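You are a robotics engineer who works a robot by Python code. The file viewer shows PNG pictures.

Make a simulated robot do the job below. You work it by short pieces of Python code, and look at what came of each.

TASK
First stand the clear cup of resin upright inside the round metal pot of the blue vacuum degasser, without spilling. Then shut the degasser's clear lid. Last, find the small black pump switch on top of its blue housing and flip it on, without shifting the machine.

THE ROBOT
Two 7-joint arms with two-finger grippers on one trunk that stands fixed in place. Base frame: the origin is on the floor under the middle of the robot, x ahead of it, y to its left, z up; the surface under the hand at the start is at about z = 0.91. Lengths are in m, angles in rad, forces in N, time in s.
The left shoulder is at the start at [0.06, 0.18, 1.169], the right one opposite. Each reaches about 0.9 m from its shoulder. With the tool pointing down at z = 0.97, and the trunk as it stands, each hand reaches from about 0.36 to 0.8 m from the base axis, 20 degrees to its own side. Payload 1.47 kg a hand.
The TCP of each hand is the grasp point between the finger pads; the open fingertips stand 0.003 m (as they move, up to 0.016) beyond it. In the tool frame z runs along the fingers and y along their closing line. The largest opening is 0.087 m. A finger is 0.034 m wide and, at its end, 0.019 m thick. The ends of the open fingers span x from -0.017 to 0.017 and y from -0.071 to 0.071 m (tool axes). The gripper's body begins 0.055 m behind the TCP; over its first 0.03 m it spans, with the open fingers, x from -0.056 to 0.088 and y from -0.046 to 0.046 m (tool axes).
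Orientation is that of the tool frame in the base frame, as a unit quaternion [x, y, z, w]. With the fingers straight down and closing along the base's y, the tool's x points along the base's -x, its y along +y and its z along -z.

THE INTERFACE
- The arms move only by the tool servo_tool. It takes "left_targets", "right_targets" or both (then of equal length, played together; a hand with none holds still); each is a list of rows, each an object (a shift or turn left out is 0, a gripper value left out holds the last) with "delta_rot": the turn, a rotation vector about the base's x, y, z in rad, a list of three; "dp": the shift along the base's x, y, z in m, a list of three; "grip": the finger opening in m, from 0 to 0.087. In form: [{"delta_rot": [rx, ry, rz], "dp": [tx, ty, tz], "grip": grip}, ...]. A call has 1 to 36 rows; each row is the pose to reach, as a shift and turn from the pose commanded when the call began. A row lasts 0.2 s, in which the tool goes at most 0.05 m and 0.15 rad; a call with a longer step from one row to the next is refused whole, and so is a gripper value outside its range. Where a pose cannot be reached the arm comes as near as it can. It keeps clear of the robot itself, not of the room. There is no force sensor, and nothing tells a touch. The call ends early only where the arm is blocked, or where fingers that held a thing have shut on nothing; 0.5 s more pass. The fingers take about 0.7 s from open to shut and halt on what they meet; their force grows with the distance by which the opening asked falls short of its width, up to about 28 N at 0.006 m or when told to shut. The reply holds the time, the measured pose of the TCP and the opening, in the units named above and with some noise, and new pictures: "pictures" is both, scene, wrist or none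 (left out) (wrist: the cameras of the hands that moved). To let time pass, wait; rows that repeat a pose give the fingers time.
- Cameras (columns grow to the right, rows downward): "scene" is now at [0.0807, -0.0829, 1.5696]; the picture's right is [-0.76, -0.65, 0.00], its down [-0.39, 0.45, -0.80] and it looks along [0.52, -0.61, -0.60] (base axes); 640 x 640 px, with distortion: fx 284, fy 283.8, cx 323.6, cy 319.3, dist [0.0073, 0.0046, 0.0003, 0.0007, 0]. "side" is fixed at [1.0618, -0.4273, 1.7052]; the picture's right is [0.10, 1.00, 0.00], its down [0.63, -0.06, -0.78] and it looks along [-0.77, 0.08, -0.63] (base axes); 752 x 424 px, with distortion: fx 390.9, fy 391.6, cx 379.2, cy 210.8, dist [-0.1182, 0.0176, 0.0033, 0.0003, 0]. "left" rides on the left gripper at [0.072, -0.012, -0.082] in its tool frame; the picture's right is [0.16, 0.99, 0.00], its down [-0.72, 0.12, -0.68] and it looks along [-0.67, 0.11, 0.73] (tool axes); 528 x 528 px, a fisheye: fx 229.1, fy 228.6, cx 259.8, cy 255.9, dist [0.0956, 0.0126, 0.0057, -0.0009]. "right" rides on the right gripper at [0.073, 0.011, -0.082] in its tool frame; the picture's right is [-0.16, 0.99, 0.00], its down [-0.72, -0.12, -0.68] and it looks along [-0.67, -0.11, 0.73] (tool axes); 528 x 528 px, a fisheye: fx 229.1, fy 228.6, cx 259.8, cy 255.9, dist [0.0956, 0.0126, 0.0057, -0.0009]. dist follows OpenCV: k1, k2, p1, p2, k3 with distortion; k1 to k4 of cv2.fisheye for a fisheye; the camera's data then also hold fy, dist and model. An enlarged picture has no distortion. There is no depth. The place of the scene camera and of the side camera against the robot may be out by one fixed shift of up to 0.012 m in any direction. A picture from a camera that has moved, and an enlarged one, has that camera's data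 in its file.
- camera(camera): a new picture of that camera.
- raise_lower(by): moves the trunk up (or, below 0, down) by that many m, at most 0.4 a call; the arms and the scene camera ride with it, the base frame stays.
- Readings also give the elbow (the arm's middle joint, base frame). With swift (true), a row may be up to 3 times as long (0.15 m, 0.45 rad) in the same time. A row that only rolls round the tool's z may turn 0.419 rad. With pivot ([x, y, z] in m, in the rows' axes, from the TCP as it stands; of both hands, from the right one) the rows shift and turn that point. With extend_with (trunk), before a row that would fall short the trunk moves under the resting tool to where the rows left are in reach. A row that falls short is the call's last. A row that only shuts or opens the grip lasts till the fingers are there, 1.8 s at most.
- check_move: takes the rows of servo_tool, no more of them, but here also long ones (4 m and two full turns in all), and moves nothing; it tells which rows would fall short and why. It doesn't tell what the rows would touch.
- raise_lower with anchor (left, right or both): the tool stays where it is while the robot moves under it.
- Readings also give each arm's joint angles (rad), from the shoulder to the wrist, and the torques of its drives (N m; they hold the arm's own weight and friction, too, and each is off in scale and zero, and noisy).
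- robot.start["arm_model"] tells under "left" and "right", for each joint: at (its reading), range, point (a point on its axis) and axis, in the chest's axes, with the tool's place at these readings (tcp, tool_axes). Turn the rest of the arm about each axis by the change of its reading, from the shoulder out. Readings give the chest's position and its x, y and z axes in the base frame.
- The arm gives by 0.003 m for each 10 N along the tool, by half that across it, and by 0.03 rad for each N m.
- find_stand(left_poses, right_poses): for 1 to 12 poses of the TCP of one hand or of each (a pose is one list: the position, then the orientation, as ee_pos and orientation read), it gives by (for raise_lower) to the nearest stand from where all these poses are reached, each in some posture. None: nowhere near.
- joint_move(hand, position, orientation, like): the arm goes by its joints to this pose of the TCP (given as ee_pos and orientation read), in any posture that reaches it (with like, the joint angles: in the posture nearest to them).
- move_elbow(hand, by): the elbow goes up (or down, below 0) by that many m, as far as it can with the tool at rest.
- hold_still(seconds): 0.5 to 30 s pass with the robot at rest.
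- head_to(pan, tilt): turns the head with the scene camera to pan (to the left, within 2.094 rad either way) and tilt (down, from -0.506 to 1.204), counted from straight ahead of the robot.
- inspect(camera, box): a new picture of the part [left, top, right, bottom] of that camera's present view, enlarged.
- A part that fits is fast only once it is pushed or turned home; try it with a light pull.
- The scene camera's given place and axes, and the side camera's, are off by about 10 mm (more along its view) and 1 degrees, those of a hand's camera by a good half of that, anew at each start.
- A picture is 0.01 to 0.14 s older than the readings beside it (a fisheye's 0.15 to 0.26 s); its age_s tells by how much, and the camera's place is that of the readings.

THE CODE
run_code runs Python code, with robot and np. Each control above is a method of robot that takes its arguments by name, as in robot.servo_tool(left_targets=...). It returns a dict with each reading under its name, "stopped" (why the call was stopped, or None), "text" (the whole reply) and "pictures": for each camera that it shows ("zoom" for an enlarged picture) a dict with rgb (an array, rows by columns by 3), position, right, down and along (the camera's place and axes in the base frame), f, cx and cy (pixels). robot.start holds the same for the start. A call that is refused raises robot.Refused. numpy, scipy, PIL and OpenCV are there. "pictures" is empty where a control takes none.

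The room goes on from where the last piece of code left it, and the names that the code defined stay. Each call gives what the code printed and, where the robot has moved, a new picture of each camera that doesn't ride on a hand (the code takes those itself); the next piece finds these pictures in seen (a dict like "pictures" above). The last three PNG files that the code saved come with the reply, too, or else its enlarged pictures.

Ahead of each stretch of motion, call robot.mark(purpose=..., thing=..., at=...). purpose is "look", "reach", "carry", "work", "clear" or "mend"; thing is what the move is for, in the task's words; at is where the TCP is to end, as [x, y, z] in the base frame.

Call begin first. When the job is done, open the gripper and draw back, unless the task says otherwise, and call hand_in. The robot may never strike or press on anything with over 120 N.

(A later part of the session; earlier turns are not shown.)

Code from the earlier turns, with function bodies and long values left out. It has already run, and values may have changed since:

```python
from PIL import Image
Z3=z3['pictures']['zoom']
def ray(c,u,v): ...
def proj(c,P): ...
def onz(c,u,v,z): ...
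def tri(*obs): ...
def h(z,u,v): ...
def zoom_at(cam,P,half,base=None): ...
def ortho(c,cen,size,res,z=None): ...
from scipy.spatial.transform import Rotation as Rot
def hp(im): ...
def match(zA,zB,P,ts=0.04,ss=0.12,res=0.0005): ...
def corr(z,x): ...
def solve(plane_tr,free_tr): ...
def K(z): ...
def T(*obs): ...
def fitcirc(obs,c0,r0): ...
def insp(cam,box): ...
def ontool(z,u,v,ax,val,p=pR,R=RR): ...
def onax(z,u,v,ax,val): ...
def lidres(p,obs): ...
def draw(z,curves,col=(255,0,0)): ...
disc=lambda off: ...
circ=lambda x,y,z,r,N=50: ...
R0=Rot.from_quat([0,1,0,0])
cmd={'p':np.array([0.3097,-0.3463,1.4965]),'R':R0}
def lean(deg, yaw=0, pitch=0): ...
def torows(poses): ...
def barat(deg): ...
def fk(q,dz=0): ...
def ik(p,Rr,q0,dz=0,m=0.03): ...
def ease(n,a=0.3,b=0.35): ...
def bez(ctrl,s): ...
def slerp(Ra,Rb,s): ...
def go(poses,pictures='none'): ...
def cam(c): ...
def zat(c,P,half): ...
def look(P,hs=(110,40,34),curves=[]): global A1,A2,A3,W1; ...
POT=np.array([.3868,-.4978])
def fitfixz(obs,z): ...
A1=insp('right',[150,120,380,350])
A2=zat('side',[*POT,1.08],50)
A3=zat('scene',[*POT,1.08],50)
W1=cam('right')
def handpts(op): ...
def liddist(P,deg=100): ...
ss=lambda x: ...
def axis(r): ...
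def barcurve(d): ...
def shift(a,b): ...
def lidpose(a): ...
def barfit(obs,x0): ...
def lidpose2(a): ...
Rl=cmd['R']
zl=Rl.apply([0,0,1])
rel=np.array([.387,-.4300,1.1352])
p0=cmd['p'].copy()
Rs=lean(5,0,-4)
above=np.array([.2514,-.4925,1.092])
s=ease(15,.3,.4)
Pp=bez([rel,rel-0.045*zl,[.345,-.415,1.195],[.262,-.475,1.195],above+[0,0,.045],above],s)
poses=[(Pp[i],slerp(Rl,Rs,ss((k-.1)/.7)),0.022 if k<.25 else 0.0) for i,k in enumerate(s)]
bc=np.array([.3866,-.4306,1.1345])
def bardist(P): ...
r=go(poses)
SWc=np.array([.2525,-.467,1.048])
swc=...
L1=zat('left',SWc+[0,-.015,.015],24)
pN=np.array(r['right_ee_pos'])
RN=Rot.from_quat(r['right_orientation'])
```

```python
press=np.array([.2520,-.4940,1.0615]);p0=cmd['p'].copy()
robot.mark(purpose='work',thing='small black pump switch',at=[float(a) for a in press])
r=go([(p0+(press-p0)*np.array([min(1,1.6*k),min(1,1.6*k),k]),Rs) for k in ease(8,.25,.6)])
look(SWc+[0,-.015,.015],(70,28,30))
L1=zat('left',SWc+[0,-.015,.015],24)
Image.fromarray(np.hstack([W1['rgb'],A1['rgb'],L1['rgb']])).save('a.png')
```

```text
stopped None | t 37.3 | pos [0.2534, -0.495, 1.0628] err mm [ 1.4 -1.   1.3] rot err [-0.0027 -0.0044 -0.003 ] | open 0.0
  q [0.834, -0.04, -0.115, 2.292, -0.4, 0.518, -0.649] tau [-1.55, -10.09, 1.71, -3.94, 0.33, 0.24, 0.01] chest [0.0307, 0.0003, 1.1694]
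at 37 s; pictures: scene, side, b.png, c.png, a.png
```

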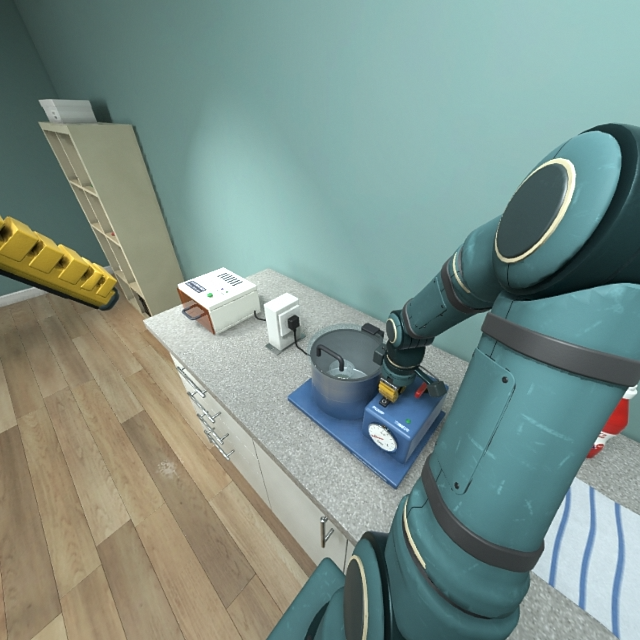

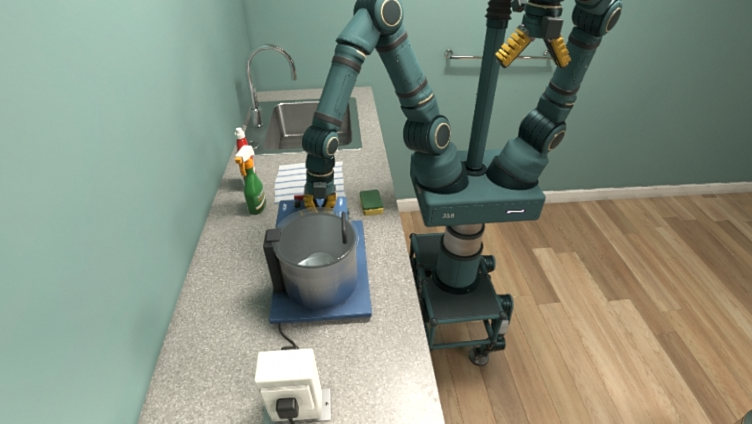

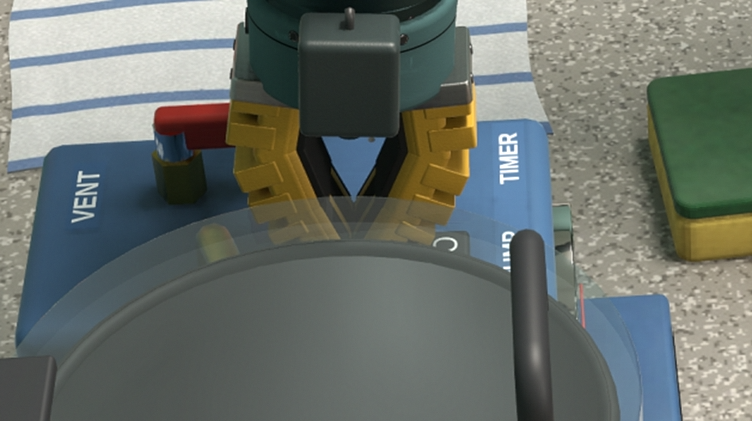

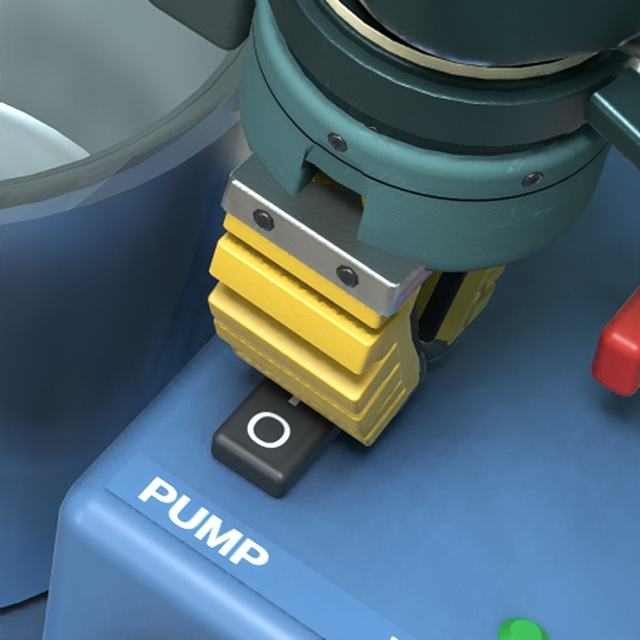

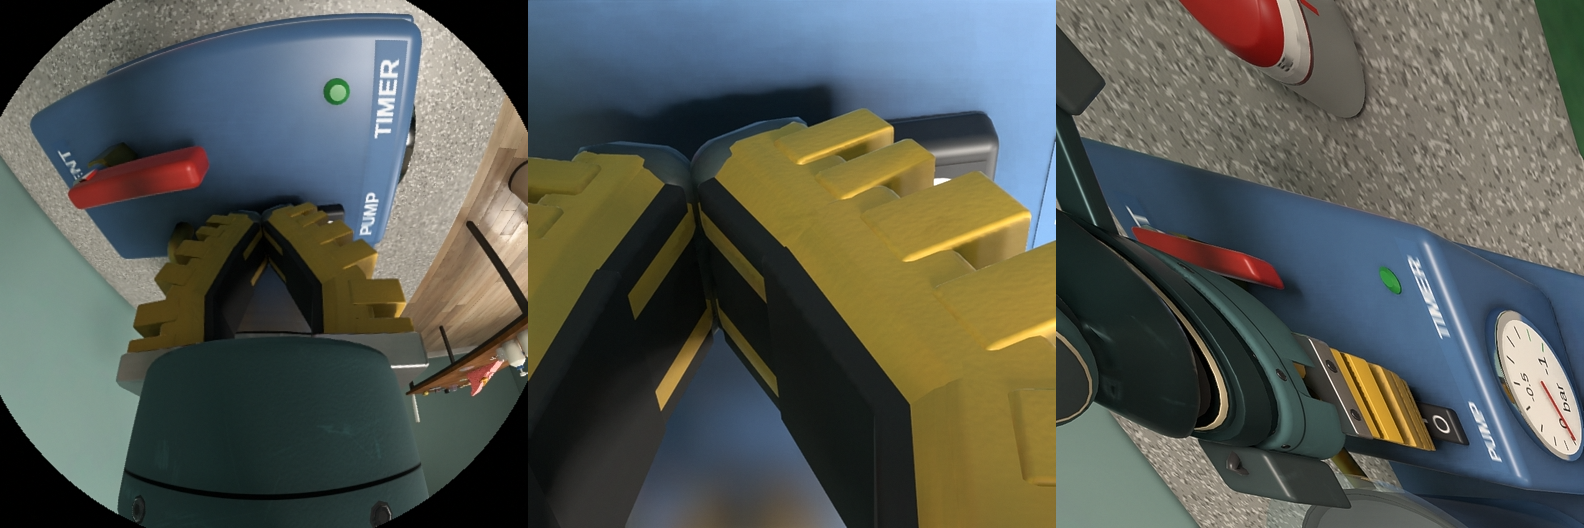

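```python
A3p,A2p=A3,A2
press=np.array([.2520,-.4950,1.058]);p0=cmd['p'].copy()
robot.mark(purpose='work',thing='small black pump switch',at=[float(a) for a in press])
r=go([(p0+(press-p0)*k,Rs) for k in (.35,.75,1)])
look(SWc+[0,-.015,.015],(70,28,30))
L1=zat('left',SWc+[0,-.015,.015],24)
Image.fromarray(np.hstack([W1['rgb'],A1['rgb'],L1['rgb']])).save('a.png')
```

```text
stopped None | t 38.3 | pos [0.252, -0.4959, 1.06] err mm [ 0.  -0.9  2. ] rot err [-0.0007 -0.0044 -0.0029] | open 0.0
  q [0.836, -0.031, -0.117, 2.29, -0.398, 0.511, -0.653] tau [-1.6, -8.76, 1.51, -3.27, 0.33, 0.39, 0.02] chest [0.0306, 0.0005, 1.1694]
at 39 s; pictures: scene, side, b.png, c.png, a.png
```

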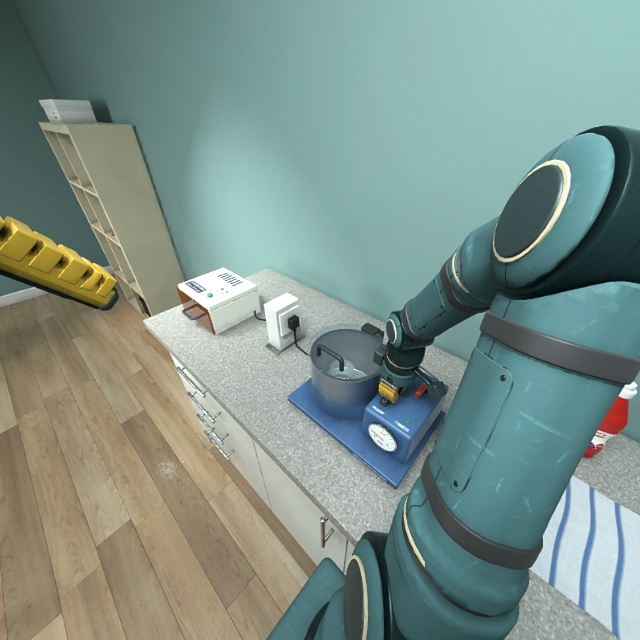

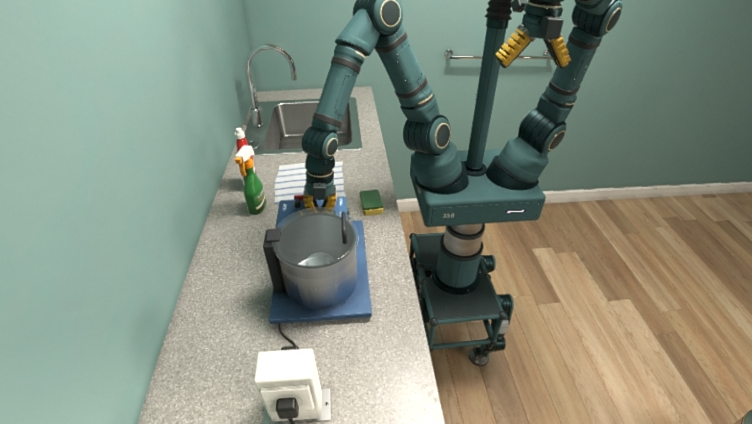

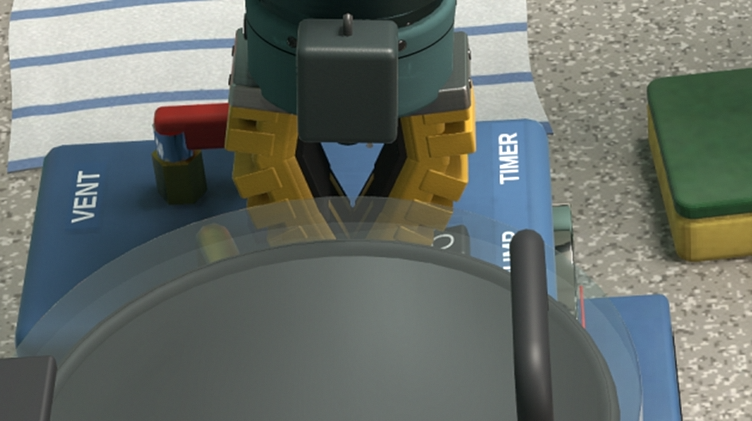

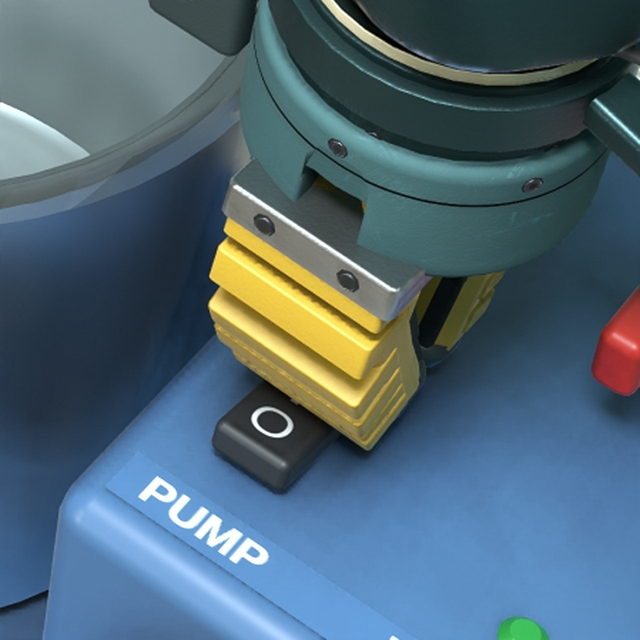

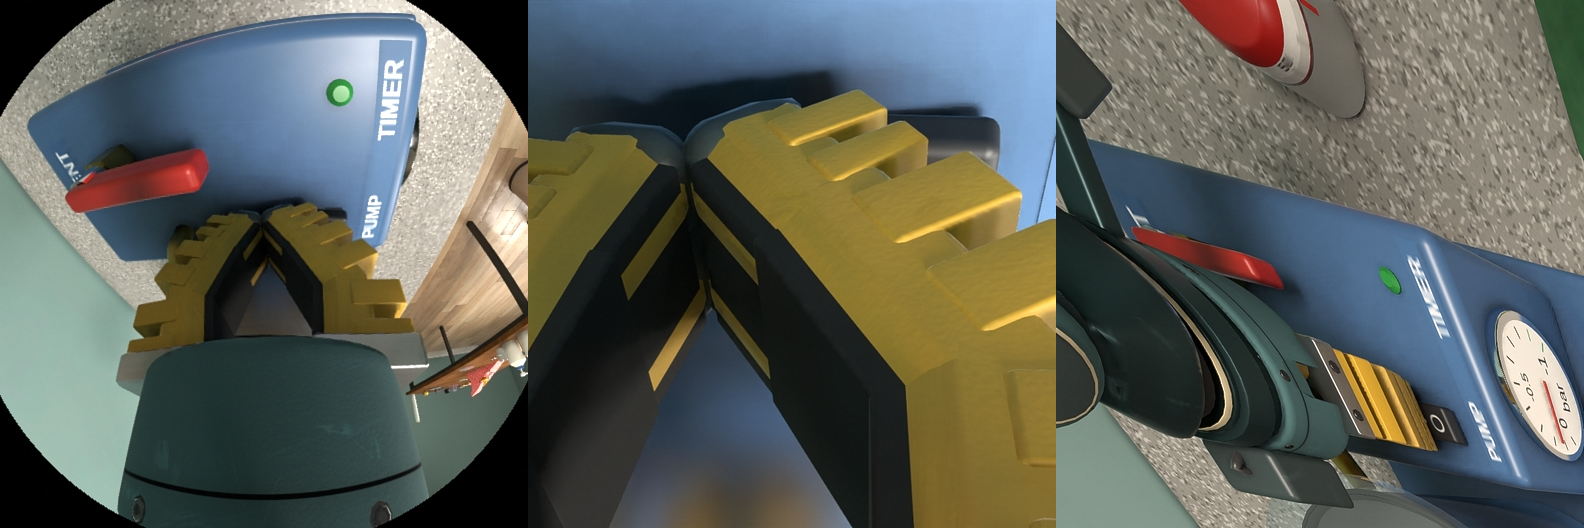

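```python
end=np.array([.265,-.455,1.27])
s=ease(11,.35,.4);Pp=bez([press,press+[0,0,.09],press+[0,.005,.15],end],s)
robot.mark(purpose='clear',thing='small black pump switch',at=[float(a) for a in end])
r=go([(Pp[i],slerp(Rs,R0,ss((k-.3)/.7)),0.0 if Pp[i][2]<1.14 else 0.087) for i,k in enumerate(s)])
E1=insp('scene',[280,310,460,490]);E2=insp('side',[230,170,390,330]);W1=cam('right');E3=zat('right',[*POT,1.05],80);E4=zat('right',SWc,30);E5=zat('left',[.235,-.44,1.01],26)
print('plate shift px',shift({'rgb':Z3['rgb'][330:410,262:552]},{'rgb':E2['rgb'][330:410,262:552]}))
Image.fromarray(E1['rgb']).save('a.png');Image.fromarray(E2['rgb']).save('b.png');Image.fromarray(np.hstack([E3['rgb'],E4['rgb'],E5['rgb']])).save('c.png')
```

```text
stopped None | t 41.9 | pos [0.2665, -0.454, 1.2701] err mm [1.5 1.  0.1] rot err [-0.    -0.002  0.002] | open 0.0866
  q [0.75, -0.323, 0.07, 1.962, -0.255, 1.281, -0.639] tau [-1.62, -8.43, 2.69, -8.3, 0.23, 0.06, 0.09] chest [0.0306, 0.0005, 1.1692]
plate shift px ((0.012088917145774758, 0.020648011596144045), 0.9942952202161153)
at 42 s; pictures: scene, side, a.png, b.png, c.png
```

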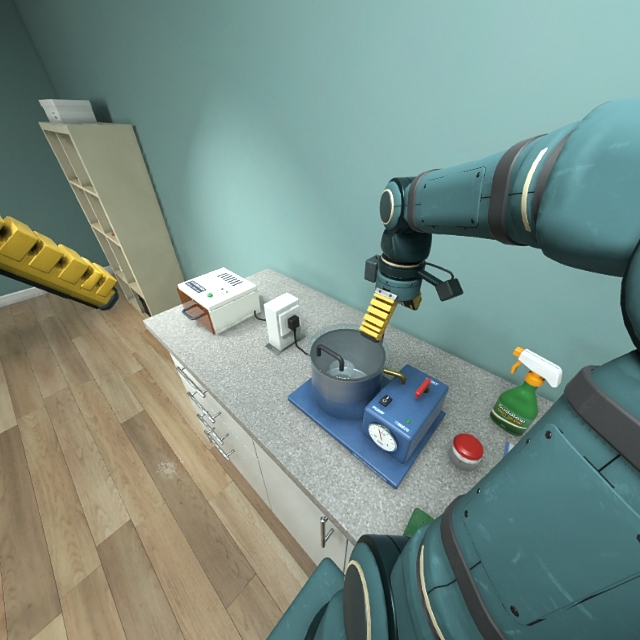

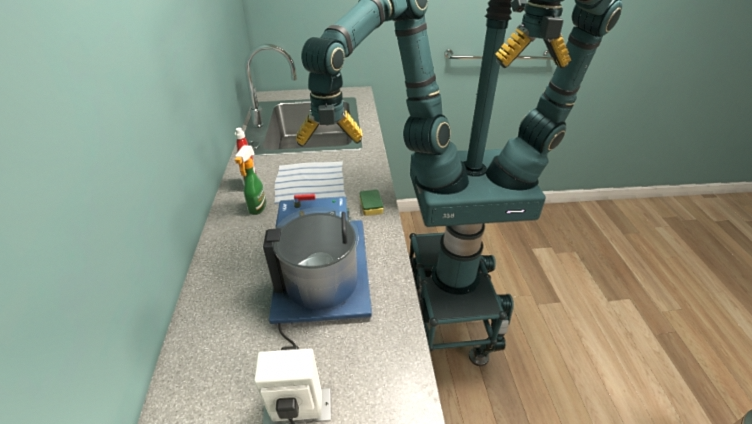

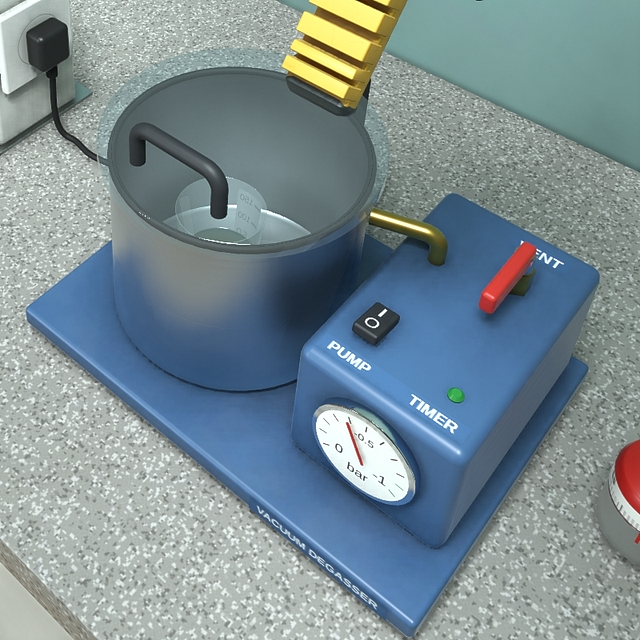

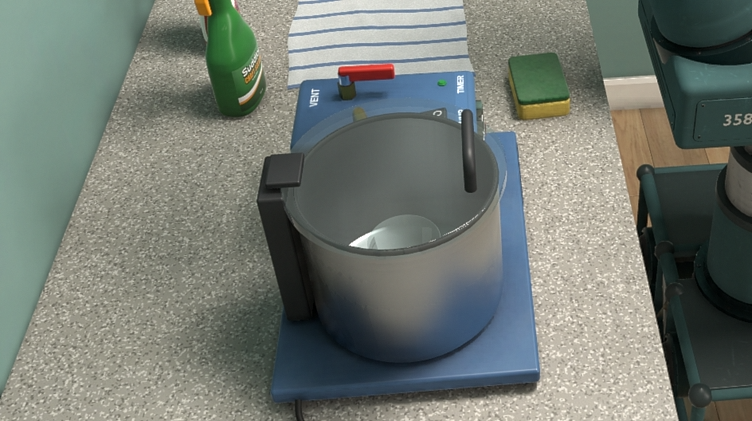

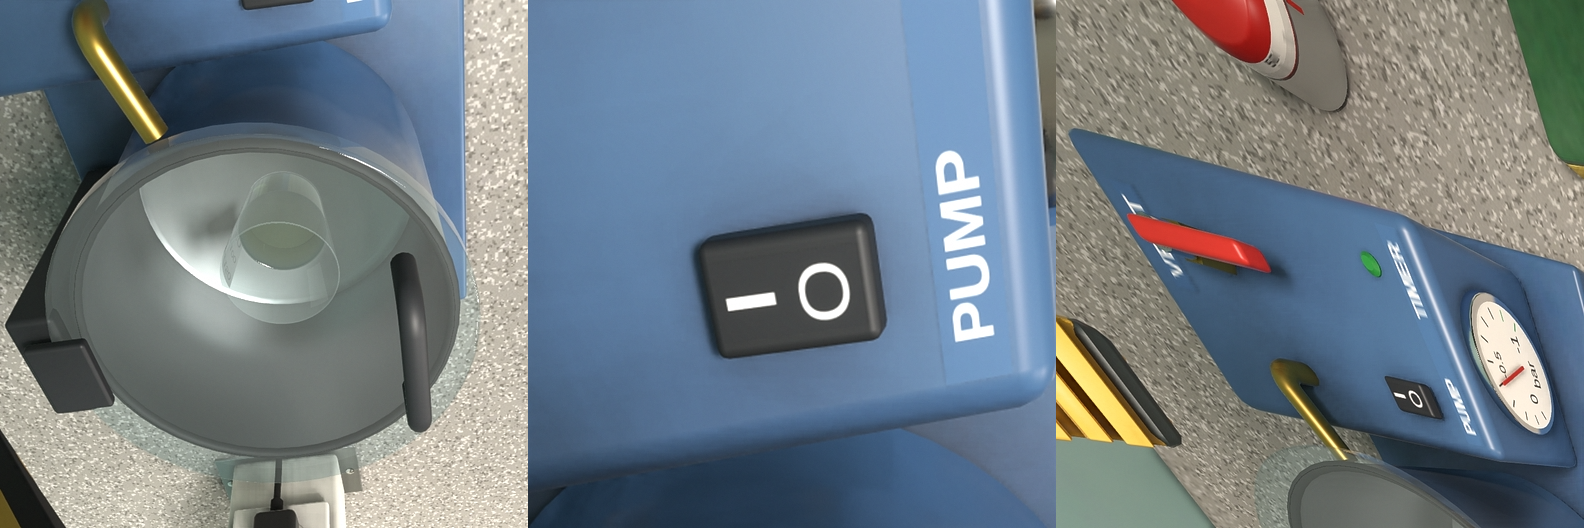

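Request:
hand_in()

```text
Handed in.
```

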